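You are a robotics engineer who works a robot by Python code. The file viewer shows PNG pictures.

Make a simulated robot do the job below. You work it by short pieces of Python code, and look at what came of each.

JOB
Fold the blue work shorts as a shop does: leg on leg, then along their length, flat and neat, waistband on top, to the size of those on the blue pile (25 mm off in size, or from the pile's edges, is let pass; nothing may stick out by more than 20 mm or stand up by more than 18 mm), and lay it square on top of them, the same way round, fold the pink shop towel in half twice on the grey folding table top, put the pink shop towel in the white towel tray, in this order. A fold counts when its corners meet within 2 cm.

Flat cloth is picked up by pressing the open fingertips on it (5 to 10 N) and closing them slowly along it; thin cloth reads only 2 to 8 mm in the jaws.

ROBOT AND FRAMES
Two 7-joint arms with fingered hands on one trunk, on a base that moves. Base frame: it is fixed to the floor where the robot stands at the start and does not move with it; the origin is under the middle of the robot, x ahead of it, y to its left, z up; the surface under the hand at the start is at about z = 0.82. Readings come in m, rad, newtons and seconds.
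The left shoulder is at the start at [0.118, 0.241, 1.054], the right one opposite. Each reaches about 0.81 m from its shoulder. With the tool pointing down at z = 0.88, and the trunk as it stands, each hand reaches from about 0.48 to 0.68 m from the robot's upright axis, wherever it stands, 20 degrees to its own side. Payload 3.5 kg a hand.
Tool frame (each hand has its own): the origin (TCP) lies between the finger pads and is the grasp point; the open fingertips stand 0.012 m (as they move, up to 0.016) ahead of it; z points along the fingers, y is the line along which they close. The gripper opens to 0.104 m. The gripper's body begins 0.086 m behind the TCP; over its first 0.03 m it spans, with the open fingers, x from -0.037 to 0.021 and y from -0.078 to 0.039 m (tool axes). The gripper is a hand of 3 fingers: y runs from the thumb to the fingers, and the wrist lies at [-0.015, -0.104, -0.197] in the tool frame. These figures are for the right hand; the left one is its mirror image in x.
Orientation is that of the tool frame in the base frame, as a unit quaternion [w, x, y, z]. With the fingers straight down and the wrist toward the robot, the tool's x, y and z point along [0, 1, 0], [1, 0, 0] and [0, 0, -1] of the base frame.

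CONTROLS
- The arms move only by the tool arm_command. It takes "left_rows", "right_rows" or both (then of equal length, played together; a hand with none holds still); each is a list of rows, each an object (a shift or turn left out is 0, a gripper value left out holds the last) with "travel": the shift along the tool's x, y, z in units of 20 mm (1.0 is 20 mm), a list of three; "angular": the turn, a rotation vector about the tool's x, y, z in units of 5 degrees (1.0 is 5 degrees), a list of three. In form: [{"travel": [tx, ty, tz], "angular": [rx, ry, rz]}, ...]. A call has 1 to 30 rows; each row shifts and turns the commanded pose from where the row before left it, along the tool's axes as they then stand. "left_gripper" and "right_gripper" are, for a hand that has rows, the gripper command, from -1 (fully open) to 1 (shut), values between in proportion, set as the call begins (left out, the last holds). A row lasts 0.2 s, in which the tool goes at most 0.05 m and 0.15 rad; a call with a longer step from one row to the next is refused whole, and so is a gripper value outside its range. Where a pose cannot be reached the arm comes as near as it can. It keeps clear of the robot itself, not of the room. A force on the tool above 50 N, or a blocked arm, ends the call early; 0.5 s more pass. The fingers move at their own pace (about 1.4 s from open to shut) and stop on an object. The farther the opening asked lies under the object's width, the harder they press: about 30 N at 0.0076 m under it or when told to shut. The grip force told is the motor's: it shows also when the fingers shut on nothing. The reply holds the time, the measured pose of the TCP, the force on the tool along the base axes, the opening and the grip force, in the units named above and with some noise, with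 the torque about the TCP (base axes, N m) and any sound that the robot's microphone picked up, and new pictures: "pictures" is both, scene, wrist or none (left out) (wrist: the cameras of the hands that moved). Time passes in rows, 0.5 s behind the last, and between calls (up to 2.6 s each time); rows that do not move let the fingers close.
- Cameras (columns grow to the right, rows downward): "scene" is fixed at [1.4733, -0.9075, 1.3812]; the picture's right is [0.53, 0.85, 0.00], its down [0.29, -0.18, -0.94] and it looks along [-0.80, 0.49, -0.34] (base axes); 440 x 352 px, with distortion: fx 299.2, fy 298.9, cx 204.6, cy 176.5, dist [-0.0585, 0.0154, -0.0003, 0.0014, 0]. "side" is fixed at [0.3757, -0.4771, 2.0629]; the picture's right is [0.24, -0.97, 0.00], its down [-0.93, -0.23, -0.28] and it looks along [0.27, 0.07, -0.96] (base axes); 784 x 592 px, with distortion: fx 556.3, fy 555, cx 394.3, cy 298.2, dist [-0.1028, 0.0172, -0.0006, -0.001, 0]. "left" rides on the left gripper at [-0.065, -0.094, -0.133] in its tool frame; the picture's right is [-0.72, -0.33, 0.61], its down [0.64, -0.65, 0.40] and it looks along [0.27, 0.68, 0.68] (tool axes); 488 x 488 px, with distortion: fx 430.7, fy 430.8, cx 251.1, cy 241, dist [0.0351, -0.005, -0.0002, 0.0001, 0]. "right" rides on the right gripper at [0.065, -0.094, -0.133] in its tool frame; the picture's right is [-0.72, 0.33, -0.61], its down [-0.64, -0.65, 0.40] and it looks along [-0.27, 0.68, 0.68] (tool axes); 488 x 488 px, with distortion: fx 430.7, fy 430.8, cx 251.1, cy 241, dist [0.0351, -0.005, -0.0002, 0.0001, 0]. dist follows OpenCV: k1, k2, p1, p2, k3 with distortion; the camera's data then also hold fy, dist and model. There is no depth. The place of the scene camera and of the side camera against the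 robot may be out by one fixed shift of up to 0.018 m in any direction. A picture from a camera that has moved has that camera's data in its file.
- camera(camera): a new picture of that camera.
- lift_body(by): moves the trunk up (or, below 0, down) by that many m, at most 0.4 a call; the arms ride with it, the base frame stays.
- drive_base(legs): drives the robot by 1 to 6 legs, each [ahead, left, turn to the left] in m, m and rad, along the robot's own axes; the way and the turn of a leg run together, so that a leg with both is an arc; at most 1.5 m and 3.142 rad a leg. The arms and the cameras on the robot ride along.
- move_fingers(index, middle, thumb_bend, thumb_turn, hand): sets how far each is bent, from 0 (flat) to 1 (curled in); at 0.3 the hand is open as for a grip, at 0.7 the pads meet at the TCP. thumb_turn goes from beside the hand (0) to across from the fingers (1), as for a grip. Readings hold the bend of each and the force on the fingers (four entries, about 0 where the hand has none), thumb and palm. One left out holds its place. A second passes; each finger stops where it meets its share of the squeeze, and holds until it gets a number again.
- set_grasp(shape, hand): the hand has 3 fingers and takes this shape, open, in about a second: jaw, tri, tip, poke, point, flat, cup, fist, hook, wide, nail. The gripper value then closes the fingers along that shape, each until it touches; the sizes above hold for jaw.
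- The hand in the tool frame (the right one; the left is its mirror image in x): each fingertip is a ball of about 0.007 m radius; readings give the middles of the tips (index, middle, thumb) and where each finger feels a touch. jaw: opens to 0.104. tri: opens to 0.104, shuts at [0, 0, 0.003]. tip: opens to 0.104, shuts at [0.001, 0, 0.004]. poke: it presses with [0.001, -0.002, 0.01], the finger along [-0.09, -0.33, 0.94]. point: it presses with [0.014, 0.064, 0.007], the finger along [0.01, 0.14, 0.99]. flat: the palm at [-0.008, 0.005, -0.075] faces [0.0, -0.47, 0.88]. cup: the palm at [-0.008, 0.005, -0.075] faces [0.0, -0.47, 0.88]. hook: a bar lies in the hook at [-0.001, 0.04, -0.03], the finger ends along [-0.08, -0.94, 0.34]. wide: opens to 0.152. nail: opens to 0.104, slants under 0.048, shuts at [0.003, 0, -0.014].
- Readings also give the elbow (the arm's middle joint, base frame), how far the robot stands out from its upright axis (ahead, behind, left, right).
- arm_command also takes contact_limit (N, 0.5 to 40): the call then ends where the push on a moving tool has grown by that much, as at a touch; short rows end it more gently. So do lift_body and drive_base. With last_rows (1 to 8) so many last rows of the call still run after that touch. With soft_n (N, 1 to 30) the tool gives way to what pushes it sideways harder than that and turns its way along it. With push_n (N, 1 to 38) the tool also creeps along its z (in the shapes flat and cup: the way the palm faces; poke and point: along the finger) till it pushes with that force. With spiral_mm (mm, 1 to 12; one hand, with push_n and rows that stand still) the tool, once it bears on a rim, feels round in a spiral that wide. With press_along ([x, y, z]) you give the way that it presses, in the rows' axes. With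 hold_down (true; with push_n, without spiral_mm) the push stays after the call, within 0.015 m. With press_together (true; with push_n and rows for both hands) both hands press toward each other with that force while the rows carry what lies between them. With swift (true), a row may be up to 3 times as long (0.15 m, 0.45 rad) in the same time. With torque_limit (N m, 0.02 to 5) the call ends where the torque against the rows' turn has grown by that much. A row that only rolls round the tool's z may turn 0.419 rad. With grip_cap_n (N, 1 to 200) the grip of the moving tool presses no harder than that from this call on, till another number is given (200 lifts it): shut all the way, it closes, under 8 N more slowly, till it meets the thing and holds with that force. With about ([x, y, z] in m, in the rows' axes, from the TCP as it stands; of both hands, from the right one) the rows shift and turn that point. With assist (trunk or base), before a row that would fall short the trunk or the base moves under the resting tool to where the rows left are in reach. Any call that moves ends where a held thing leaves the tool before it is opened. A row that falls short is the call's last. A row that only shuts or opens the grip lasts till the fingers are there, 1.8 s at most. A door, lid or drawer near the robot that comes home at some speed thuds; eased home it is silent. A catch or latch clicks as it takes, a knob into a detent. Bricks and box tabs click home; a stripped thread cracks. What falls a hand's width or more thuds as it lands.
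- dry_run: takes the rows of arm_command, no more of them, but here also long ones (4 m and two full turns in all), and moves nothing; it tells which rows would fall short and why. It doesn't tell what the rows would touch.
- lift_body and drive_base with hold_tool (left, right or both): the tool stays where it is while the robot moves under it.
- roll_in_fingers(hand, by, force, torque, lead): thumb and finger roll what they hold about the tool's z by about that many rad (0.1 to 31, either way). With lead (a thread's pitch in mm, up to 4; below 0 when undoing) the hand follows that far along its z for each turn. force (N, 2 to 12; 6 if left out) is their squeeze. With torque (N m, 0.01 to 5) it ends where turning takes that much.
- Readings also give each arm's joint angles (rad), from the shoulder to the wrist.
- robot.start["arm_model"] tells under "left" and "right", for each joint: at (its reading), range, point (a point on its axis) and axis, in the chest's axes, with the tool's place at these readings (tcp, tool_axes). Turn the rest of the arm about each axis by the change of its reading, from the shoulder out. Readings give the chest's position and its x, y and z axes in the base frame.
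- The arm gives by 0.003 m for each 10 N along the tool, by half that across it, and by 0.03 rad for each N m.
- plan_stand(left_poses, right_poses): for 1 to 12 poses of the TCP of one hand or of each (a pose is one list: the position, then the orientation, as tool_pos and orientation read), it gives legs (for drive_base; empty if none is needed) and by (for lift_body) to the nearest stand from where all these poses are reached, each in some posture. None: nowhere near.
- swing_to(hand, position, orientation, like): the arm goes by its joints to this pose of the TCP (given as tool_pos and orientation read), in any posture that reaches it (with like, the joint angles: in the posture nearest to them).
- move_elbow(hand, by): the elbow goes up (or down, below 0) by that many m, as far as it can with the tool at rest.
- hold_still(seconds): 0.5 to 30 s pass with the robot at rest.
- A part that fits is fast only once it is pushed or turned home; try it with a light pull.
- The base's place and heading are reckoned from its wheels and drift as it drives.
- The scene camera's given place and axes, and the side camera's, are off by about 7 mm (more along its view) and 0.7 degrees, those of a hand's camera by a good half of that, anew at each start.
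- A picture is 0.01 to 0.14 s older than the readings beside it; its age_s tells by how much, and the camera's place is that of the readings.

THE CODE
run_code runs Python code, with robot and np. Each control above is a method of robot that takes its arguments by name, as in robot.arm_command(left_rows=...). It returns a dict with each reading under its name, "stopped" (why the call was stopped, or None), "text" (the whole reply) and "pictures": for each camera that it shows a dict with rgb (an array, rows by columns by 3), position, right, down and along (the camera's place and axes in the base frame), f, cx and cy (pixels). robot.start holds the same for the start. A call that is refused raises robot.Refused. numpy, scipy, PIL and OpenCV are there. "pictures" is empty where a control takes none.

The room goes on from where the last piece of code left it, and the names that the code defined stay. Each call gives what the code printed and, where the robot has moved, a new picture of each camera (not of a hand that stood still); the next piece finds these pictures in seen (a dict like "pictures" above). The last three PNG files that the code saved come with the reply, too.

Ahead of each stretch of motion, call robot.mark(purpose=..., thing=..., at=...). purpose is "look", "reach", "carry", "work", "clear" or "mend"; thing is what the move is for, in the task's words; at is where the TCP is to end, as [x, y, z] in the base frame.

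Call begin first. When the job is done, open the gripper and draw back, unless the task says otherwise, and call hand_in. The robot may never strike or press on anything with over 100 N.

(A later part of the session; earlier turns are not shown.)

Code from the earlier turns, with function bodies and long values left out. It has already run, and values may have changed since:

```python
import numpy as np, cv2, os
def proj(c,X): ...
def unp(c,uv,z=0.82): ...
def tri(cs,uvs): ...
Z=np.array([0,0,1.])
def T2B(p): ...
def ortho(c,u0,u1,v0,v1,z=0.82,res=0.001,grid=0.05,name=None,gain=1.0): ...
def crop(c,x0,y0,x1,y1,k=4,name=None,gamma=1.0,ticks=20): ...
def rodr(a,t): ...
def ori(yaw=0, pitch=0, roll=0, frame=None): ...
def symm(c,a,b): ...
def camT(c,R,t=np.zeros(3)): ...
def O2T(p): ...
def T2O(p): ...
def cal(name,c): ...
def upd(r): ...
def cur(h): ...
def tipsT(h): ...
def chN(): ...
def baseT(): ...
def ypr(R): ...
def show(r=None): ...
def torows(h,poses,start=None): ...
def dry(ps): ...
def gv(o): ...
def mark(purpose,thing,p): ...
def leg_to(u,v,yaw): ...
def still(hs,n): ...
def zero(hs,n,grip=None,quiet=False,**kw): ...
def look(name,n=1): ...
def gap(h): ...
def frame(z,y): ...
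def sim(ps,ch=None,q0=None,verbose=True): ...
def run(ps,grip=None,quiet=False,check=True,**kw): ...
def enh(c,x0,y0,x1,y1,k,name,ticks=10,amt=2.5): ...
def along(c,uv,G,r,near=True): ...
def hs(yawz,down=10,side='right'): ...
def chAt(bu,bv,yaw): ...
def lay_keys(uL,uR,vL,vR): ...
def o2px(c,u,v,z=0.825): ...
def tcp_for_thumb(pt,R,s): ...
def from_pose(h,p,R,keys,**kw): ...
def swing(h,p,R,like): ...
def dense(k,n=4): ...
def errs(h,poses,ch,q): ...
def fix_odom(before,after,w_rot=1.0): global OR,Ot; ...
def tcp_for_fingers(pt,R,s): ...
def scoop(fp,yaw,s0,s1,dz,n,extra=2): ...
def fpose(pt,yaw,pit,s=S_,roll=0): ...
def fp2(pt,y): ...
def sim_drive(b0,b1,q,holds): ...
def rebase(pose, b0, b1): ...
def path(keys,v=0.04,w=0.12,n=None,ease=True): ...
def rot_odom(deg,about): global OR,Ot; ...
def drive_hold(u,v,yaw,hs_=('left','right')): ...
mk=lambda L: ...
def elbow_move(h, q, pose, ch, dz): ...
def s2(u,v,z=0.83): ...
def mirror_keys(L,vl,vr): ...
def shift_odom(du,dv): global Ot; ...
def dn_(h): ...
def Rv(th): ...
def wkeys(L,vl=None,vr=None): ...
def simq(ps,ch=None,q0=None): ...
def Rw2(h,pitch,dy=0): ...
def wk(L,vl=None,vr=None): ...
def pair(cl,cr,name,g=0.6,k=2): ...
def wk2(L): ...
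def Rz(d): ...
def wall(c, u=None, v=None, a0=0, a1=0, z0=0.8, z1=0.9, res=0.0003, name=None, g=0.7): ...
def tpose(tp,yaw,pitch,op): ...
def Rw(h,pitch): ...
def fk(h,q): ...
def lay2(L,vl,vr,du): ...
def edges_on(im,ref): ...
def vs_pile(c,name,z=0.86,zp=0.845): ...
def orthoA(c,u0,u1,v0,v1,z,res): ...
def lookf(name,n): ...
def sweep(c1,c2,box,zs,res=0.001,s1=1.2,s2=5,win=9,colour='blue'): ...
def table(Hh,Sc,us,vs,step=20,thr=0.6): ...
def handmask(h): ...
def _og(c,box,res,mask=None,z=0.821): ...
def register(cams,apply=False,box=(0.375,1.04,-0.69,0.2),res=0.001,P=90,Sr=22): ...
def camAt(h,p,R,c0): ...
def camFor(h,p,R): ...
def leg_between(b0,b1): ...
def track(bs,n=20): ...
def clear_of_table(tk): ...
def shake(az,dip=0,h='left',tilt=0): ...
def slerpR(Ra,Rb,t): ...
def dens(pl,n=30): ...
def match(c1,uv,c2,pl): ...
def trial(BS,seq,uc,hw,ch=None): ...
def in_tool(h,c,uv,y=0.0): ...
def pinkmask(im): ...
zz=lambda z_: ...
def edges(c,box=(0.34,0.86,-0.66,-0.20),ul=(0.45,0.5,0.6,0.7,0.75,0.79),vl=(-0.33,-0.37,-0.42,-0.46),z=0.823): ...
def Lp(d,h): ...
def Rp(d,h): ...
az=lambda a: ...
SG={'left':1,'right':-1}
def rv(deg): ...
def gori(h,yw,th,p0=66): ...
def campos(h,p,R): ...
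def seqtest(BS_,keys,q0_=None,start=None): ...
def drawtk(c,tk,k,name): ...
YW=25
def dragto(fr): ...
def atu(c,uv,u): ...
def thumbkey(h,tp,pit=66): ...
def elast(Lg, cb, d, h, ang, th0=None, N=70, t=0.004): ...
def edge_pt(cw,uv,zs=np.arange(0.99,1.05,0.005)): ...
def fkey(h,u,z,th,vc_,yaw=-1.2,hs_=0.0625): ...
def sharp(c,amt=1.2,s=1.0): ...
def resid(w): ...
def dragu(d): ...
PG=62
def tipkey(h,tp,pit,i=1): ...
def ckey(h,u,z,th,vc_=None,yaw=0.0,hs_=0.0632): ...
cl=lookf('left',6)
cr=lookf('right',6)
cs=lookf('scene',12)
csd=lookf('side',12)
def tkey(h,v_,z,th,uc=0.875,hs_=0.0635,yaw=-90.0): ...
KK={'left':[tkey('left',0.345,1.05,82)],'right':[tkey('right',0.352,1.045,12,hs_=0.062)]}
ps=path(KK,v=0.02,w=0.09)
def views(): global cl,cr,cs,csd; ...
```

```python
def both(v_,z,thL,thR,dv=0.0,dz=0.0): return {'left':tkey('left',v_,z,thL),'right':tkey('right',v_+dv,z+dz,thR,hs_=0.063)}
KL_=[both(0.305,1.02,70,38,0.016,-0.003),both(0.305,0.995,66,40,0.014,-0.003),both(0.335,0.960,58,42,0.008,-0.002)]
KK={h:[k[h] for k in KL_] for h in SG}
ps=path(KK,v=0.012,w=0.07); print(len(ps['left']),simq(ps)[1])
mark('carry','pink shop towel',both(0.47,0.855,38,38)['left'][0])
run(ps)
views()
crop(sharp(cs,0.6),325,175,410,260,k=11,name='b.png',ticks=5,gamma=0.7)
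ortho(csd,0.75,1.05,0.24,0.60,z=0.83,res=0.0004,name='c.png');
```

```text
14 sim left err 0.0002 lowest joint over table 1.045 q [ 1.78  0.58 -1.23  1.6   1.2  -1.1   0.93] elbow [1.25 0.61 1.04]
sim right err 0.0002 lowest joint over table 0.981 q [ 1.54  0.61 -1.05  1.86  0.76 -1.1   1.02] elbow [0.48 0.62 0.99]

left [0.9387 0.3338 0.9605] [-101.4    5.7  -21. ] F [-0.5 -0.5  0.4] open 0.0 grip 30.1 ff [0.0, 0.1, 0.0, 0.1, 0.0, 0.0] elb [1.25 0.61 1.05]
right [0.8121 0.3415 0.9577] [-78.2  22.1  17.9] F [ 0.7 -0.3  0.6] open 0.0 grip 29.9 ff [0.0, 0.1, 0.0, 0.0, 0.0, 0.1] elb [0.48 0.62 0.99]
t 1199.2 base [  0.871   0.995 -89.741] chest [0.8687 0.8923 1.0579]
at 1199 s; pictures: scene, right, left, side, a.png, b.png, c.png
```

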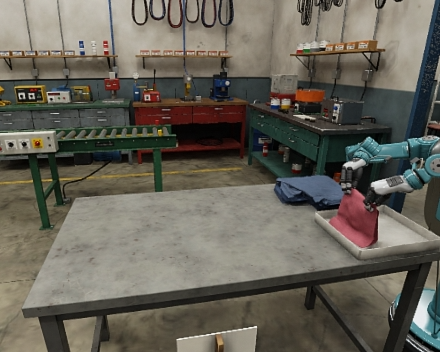

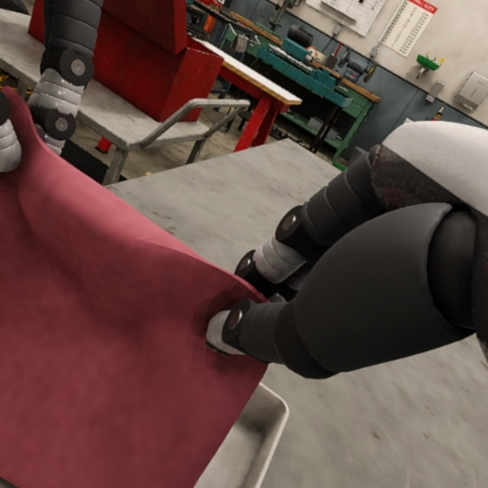

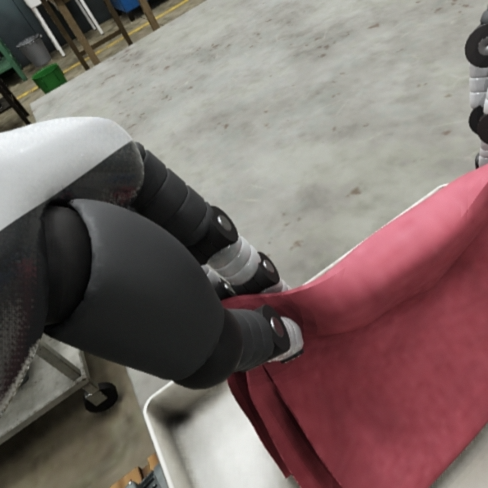

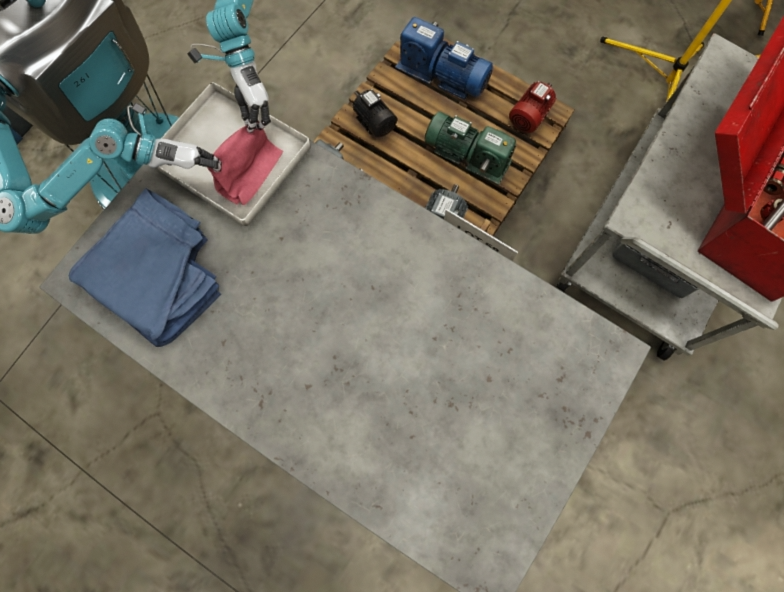

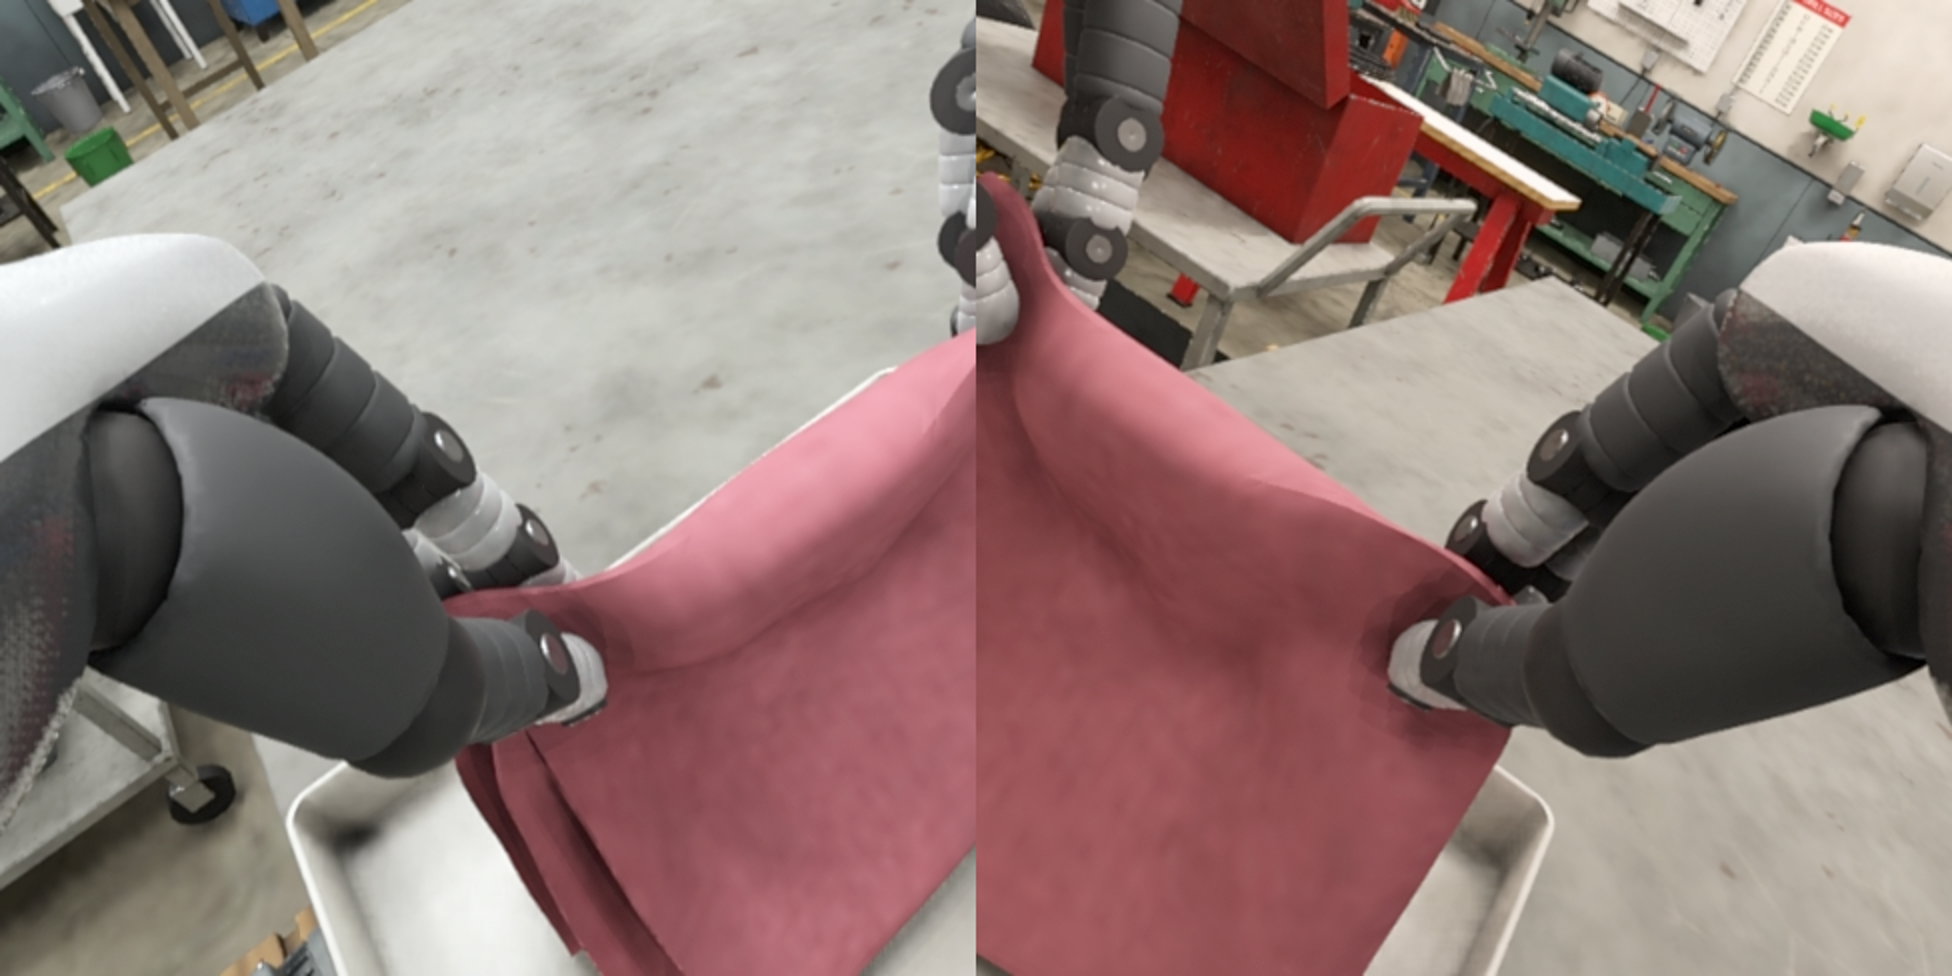

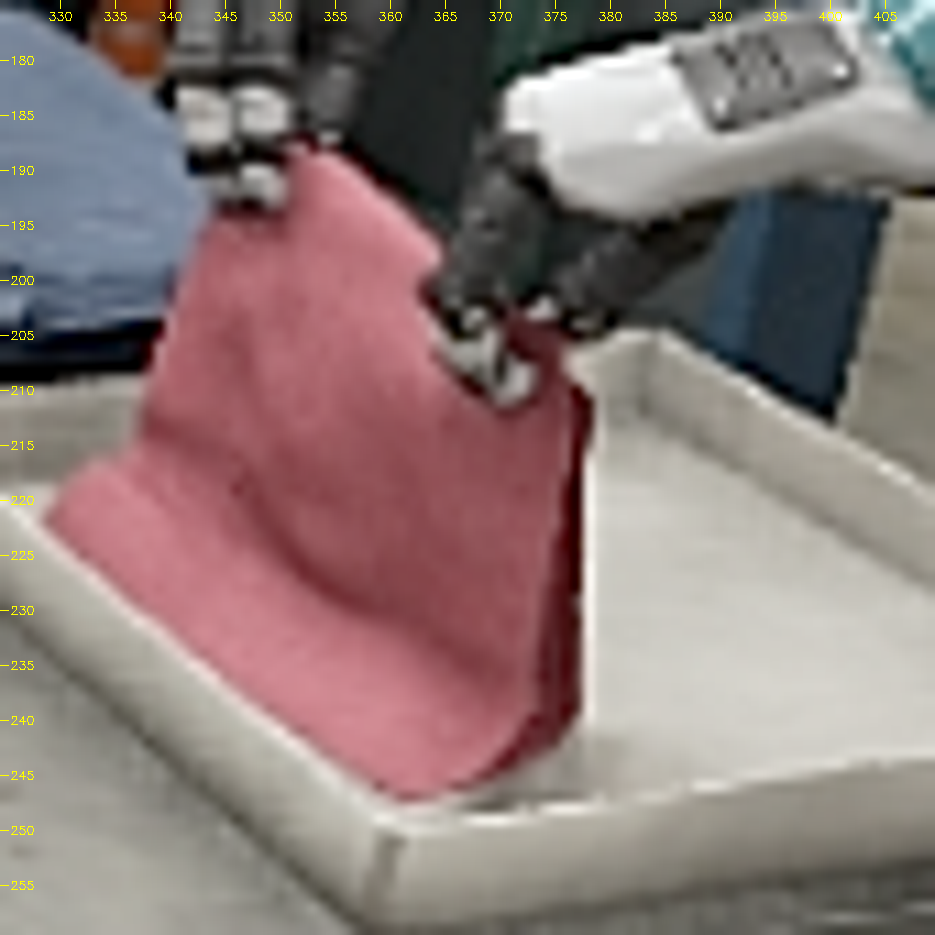

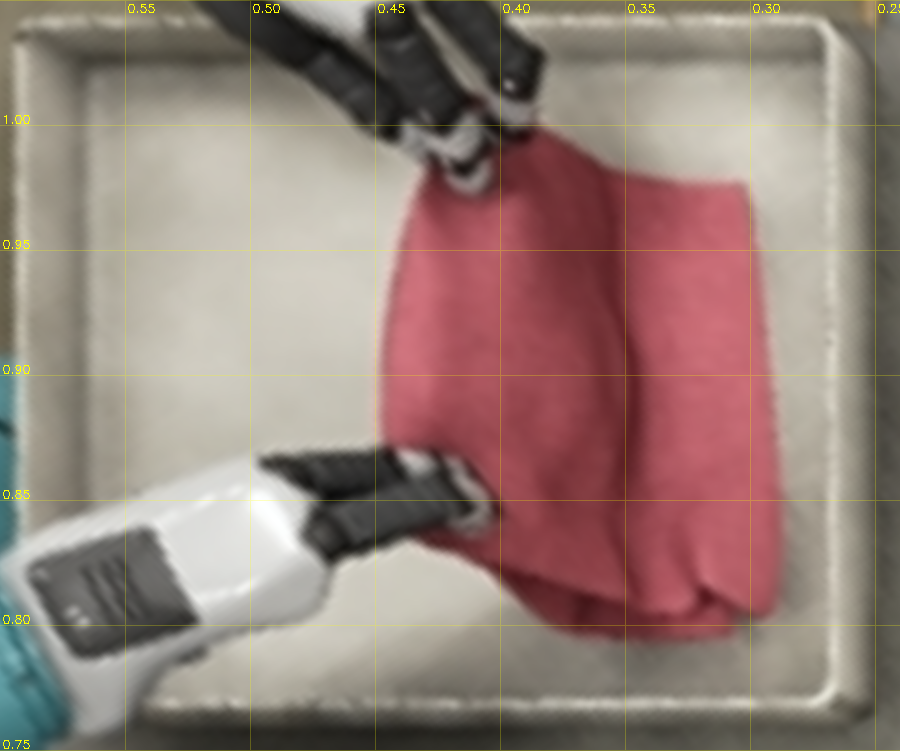

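```python
cs=lookf('scene',24)
wall(sharp(cs,0.7),u=0.968,a0=0.26,a1=0.42,z0=0.81,z1=0.99,res=0.0002,name='a.png',g=0.55)
crop(sharp(cl,0.6),215,355,400,488,k=7,name='b.png',ticks=10,gamma=0.5)
ortho(sharp(lookf('side',16),0.7),0.78,1.01,0.27,0.42,z=0.83,res=0.0002,grid=0.01,name='c.png');
```

```text
at 1199 s; pictures: a.png, b.png, c.png
```

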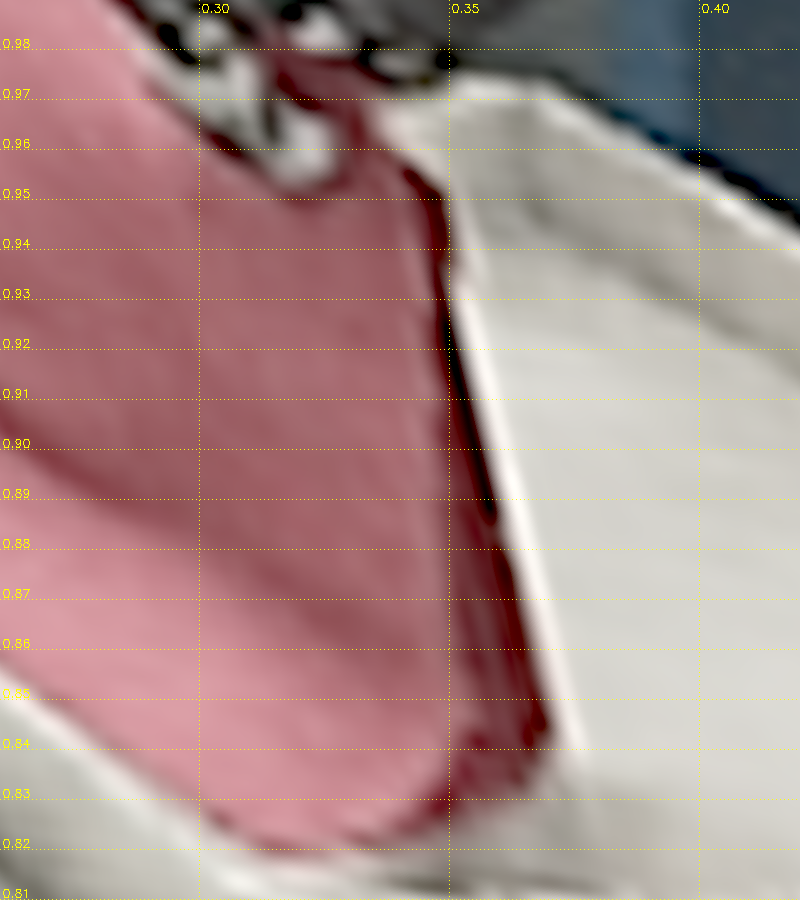

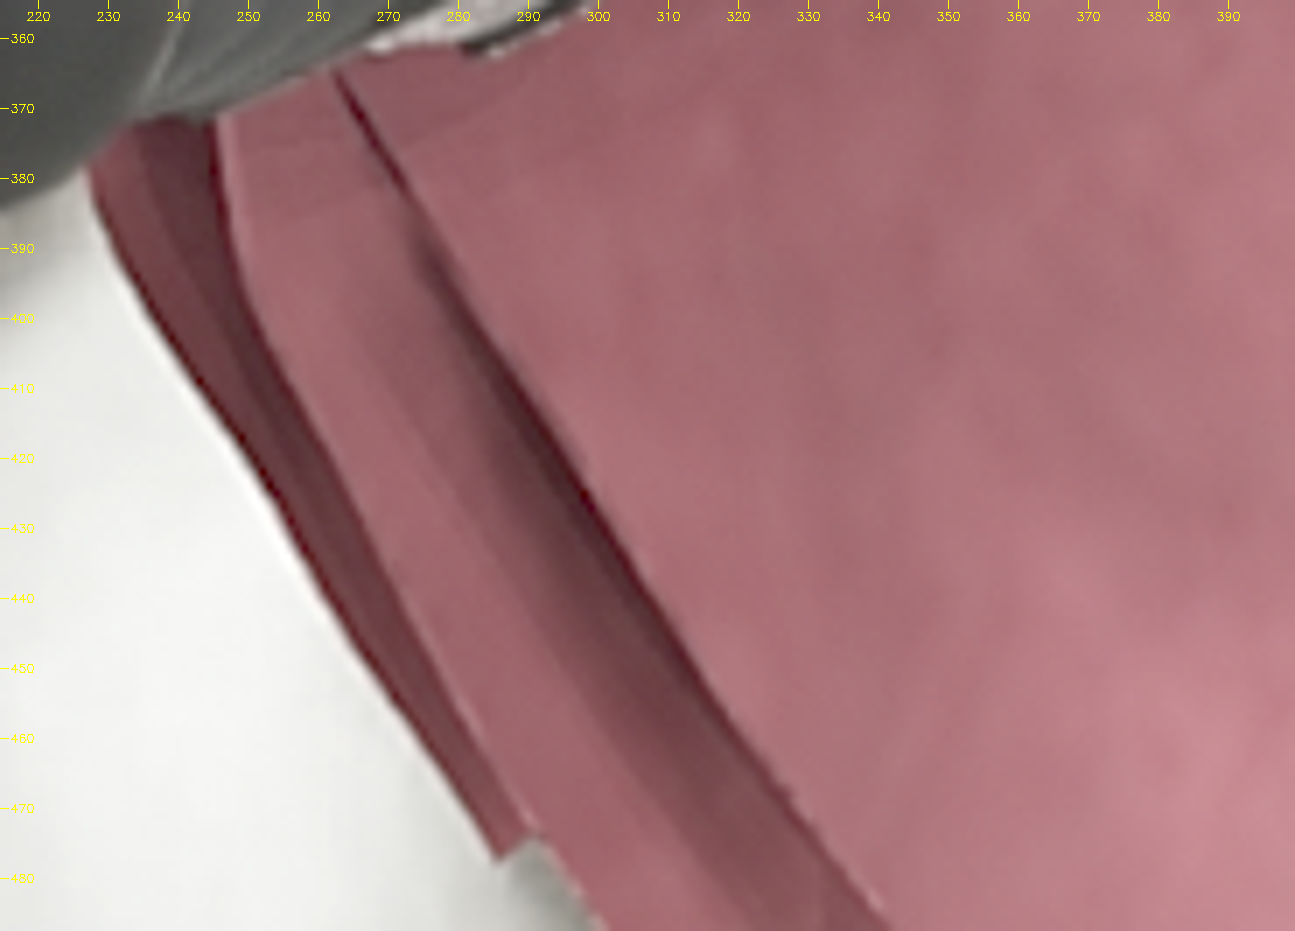

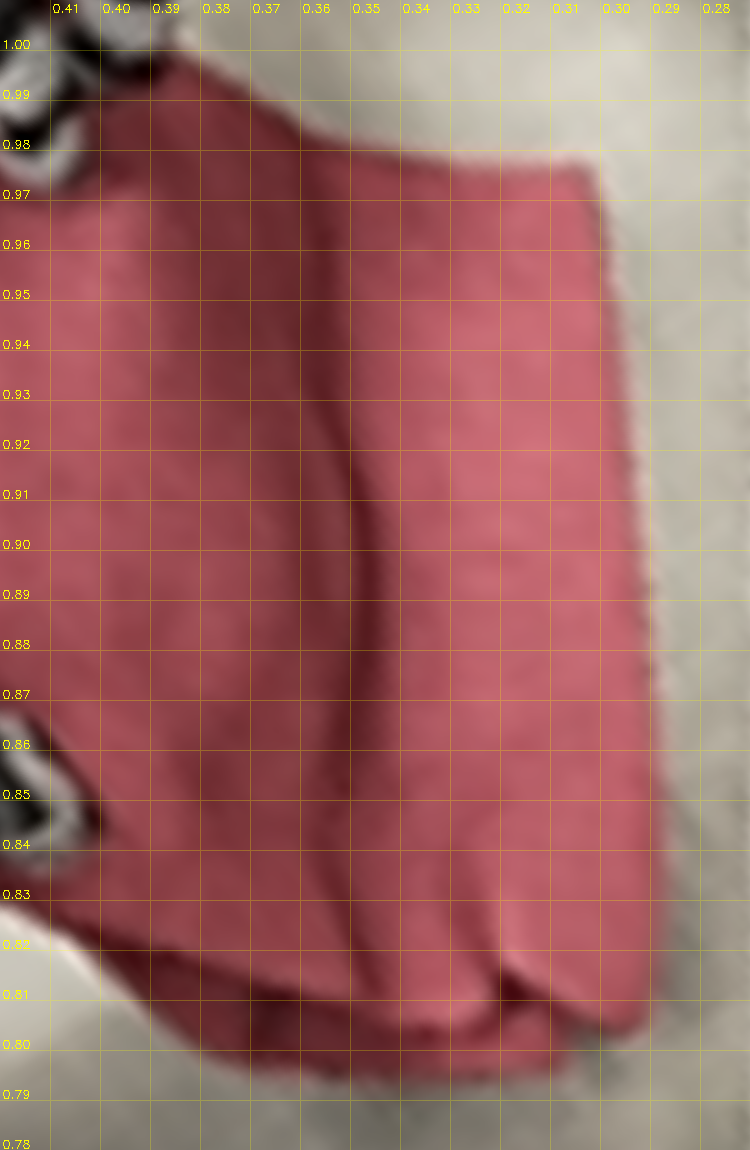

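```python
import inspect
show()
views()
```

```text
left [0.9387 0.3338 0.9605] [-101.4    5.7  -21. ] F [-0.5 -0.5  0.4] open 0.0 grip 30.1 ff [0.0, 0.1, 0.0, 0.1, 0.0, 0.0] elb [1.25 0.61 1.05]
right [0.8121 0.3415 0.9577] [-78.2  22.1  17.9] F [ 0.7 -0.3  0.6] open 0.0 grip 29.9 ff [0.0, 0.1, 0.0, 0.0, 0.0, 0.1] elb [0.48 0.62 0.99]
t 1199.2 base [  0.871   0.995 -89.741] chest [0.8687 0.8923 1.0579]
at 1199 s; pictures: a.png
```

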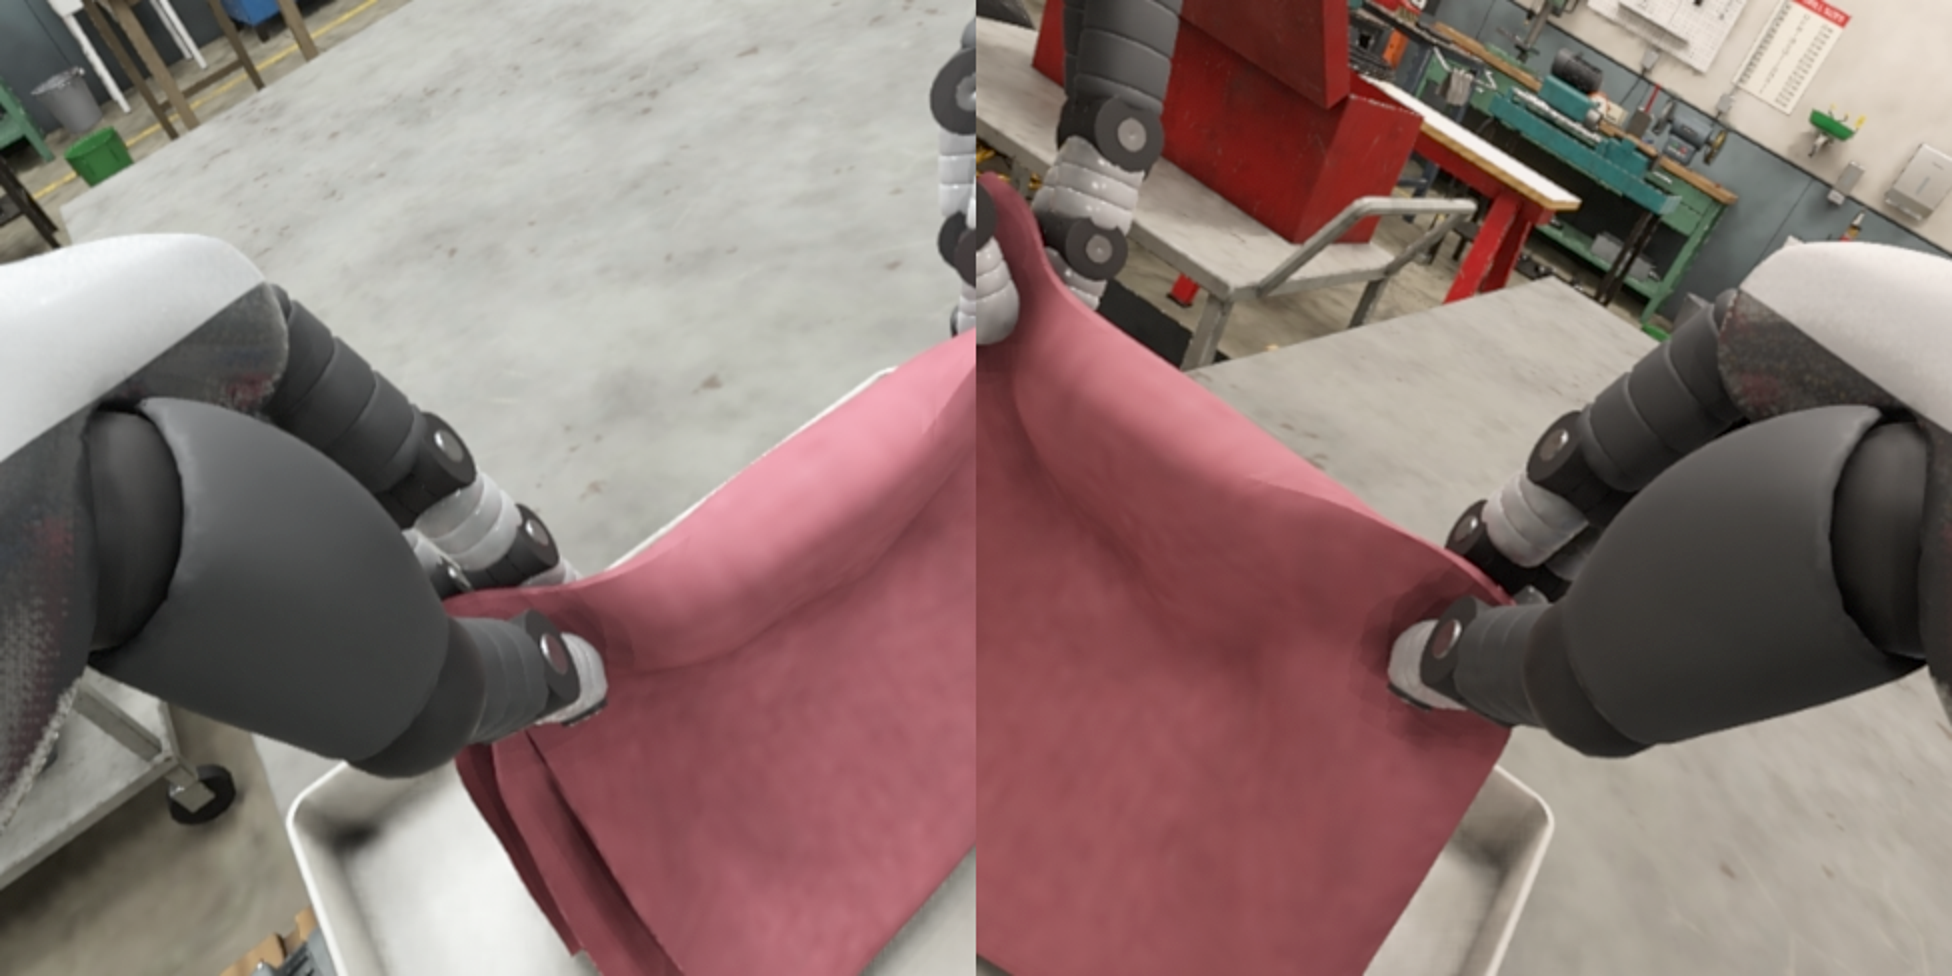

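```python
ortho(csd,0.74,1.06,0.22,0.60,z=0.83,res=0.0004,name='a.png')
p=proj(cs,T2B(np.array([[0.97,0.25,0.82],[0.97,0.57,0.82],[0.97,0.35,1.0],[0.78,0.25,0.82]])));print(p)
crop(cs,int(p[:,0].min())-10,int(p[:,1].min())-10,int(p[:,0].max())+10,int(p[:,1].max())+10,k=10,name='b.png')
```

```text
[[344.9013 249.6773]
 [423.8052 238.8552]
 [382.3065 197.4598]
 [314.7401 222.2637]]
at 1199 s; pictures: a.png, b.png
```

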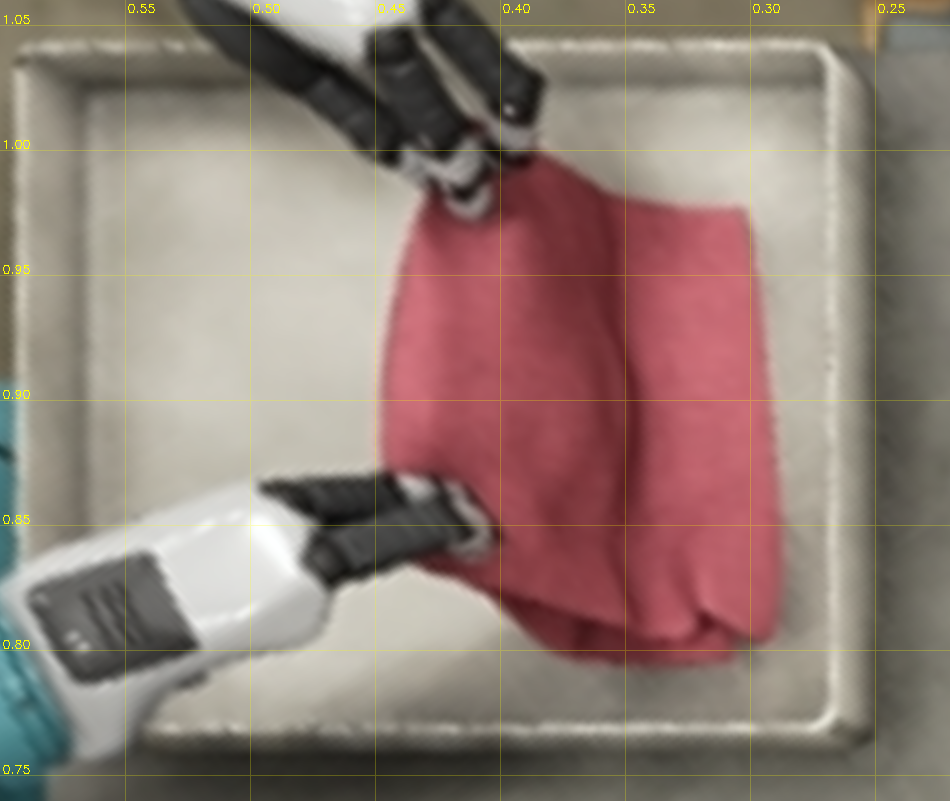

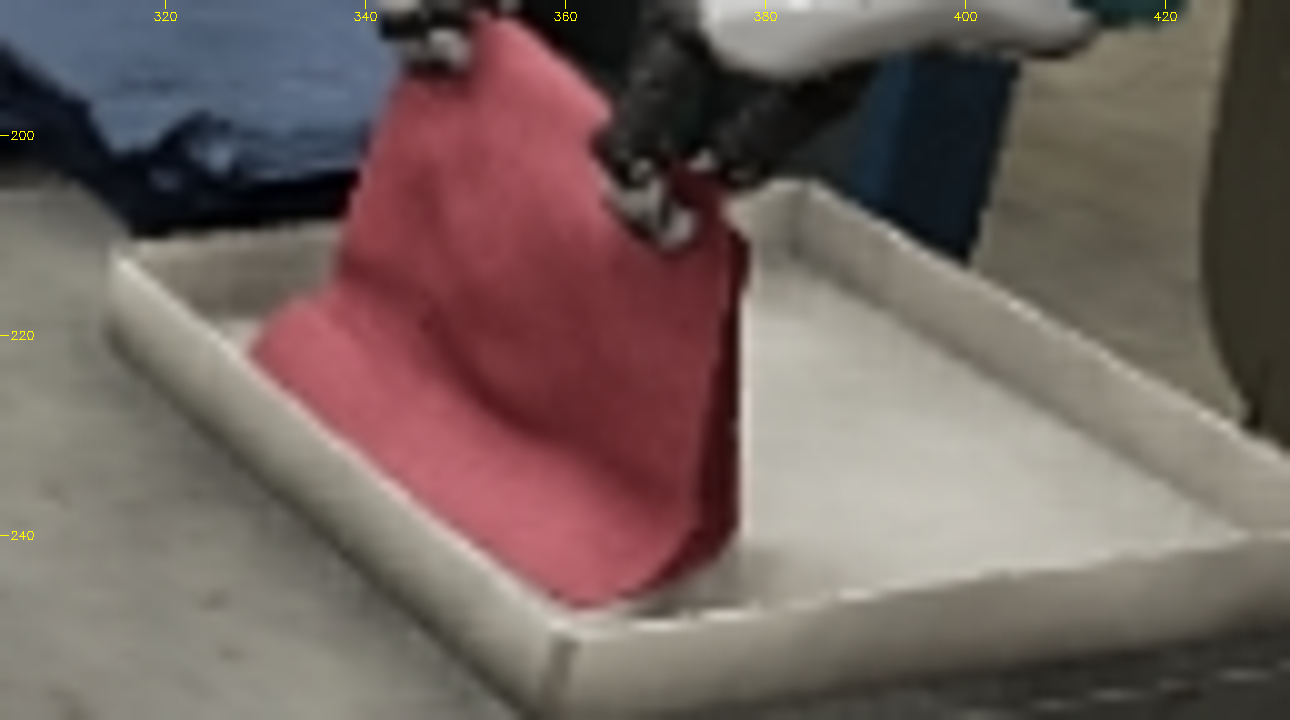

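```python
k1=both(0.395,0.918,50,40,dv=0.006); k2=both(0.445,0.876,42,38,dv=0.008)
ps=path({h:[k1[h],k2[h]] for h in ('left','right')},v=0.045,w=0.12)
print(len(ps['left']), simq(ps)[1])
print(dry(ps))
```

```text
5 sim left err 0.0001 lowest joint over table 0.979 q [ 1.49  0.83 -1.34  2.28  0.46 -1.07  1.42] elbow [1.31 0.66 0.98]
sim right err 0.0 lowest joint over table 0.93 q [ 1.25  0.76 -1.14  2.34  0.32 -1.18  1.31] elbow [0.44 0.67 0.93]

dry: 5 rows; every row is in reach
left fingertips at the last pose, as now bent (base frame): [[1.016, 0.011, 0.874], [1.03, -0.001, 0.87], [1.027, 0.017, 0.869]]
right fingertips at the last pose, as now bent (base frame): [[0.919, 0.064, 0.877], [0.906, 0.066, 0.874], [0.919, 0.077, 0.871]]
{'stopped': None, 'text': 'every row is in reach\nleft fingertips at the last pose, as now bent (base frame): [[1.016, 0.011, 0.874], [1.03, -0.001, 0.87], [1.027, 0.017, 0.869]]\nright fingertips at the last pose, as now bent (base frame): [[0.919, 0.064, 0.877], [0.906, 0.066, 0.874], [0.919, 0.077, 0.871]]', 'every row is in reach': '', 'left fingertips at the last pose, as now bent (base frame)': [[1.016, 0.011, 0.874], [1.03, -0.001, 0.87], [1.027, 0.017, 0.869]], 'right fingertips at the last pose, as now bent (base frame)': [[0.919, 0.064, 0.877], [0.906, 0.066, 0.874], [0.919, 0.077, 0.871]], 'pictures': {}}
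at 1199 s; pictures: scene, side
```

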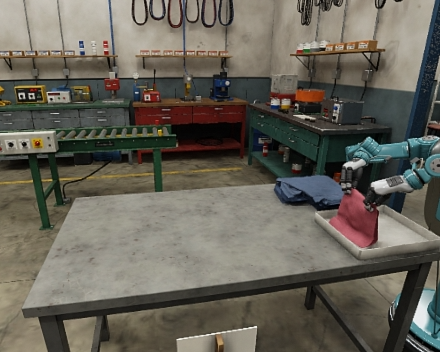

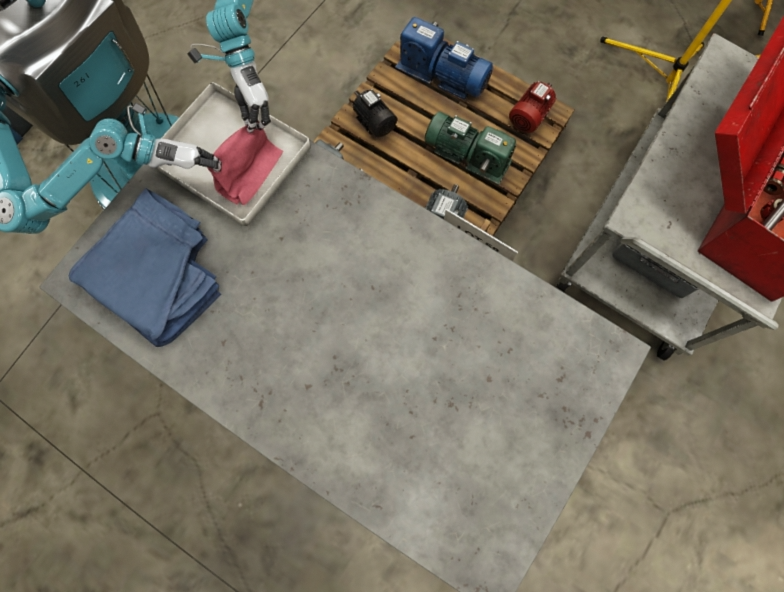

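```python
mark('carry','pink shop towel',both(0.47,0.856,38,38)['left'][0])
ps=path({h:[k1[h],k2[h]] for h in ('left','right')},v=0.011,w=0.04)
print(len(ps['left']))
run(ps)
views()
ortho(csd,0.74,1.06,0.22,0.60,z=0.83,res=0.0004,name='b.png')
crop(cs,305,185,440,270,k=10,name='c.png')
```

```text
14
left [0.9378 0.4468 0.875 ] [-102.5   22.   -18. ] F [ 0.2 -0.2  0.7] open 0.0 grip 30.2 ff [0.0, 0.0, 0.0, 0.0, 0.0, 0.1] elb [1.31 0.67 0.97]
right [0.8104 0.4543 0.8766] [-76.7  25.1  16.7] F [ 1.2 -0.7 -0.4] open 0.0 grip 30.2 ff [0.0, 0.0, 0.0, 0.0, 0.1, 0.0] elb [0.44 0.67 0.93]
t 1202.7 base [  0.871   0.995 -89.741] chest [0.8688 0.8926 1.0588]
at 1203 s; pictures: scene, right, left, side, a.png, b.png, c.png
```

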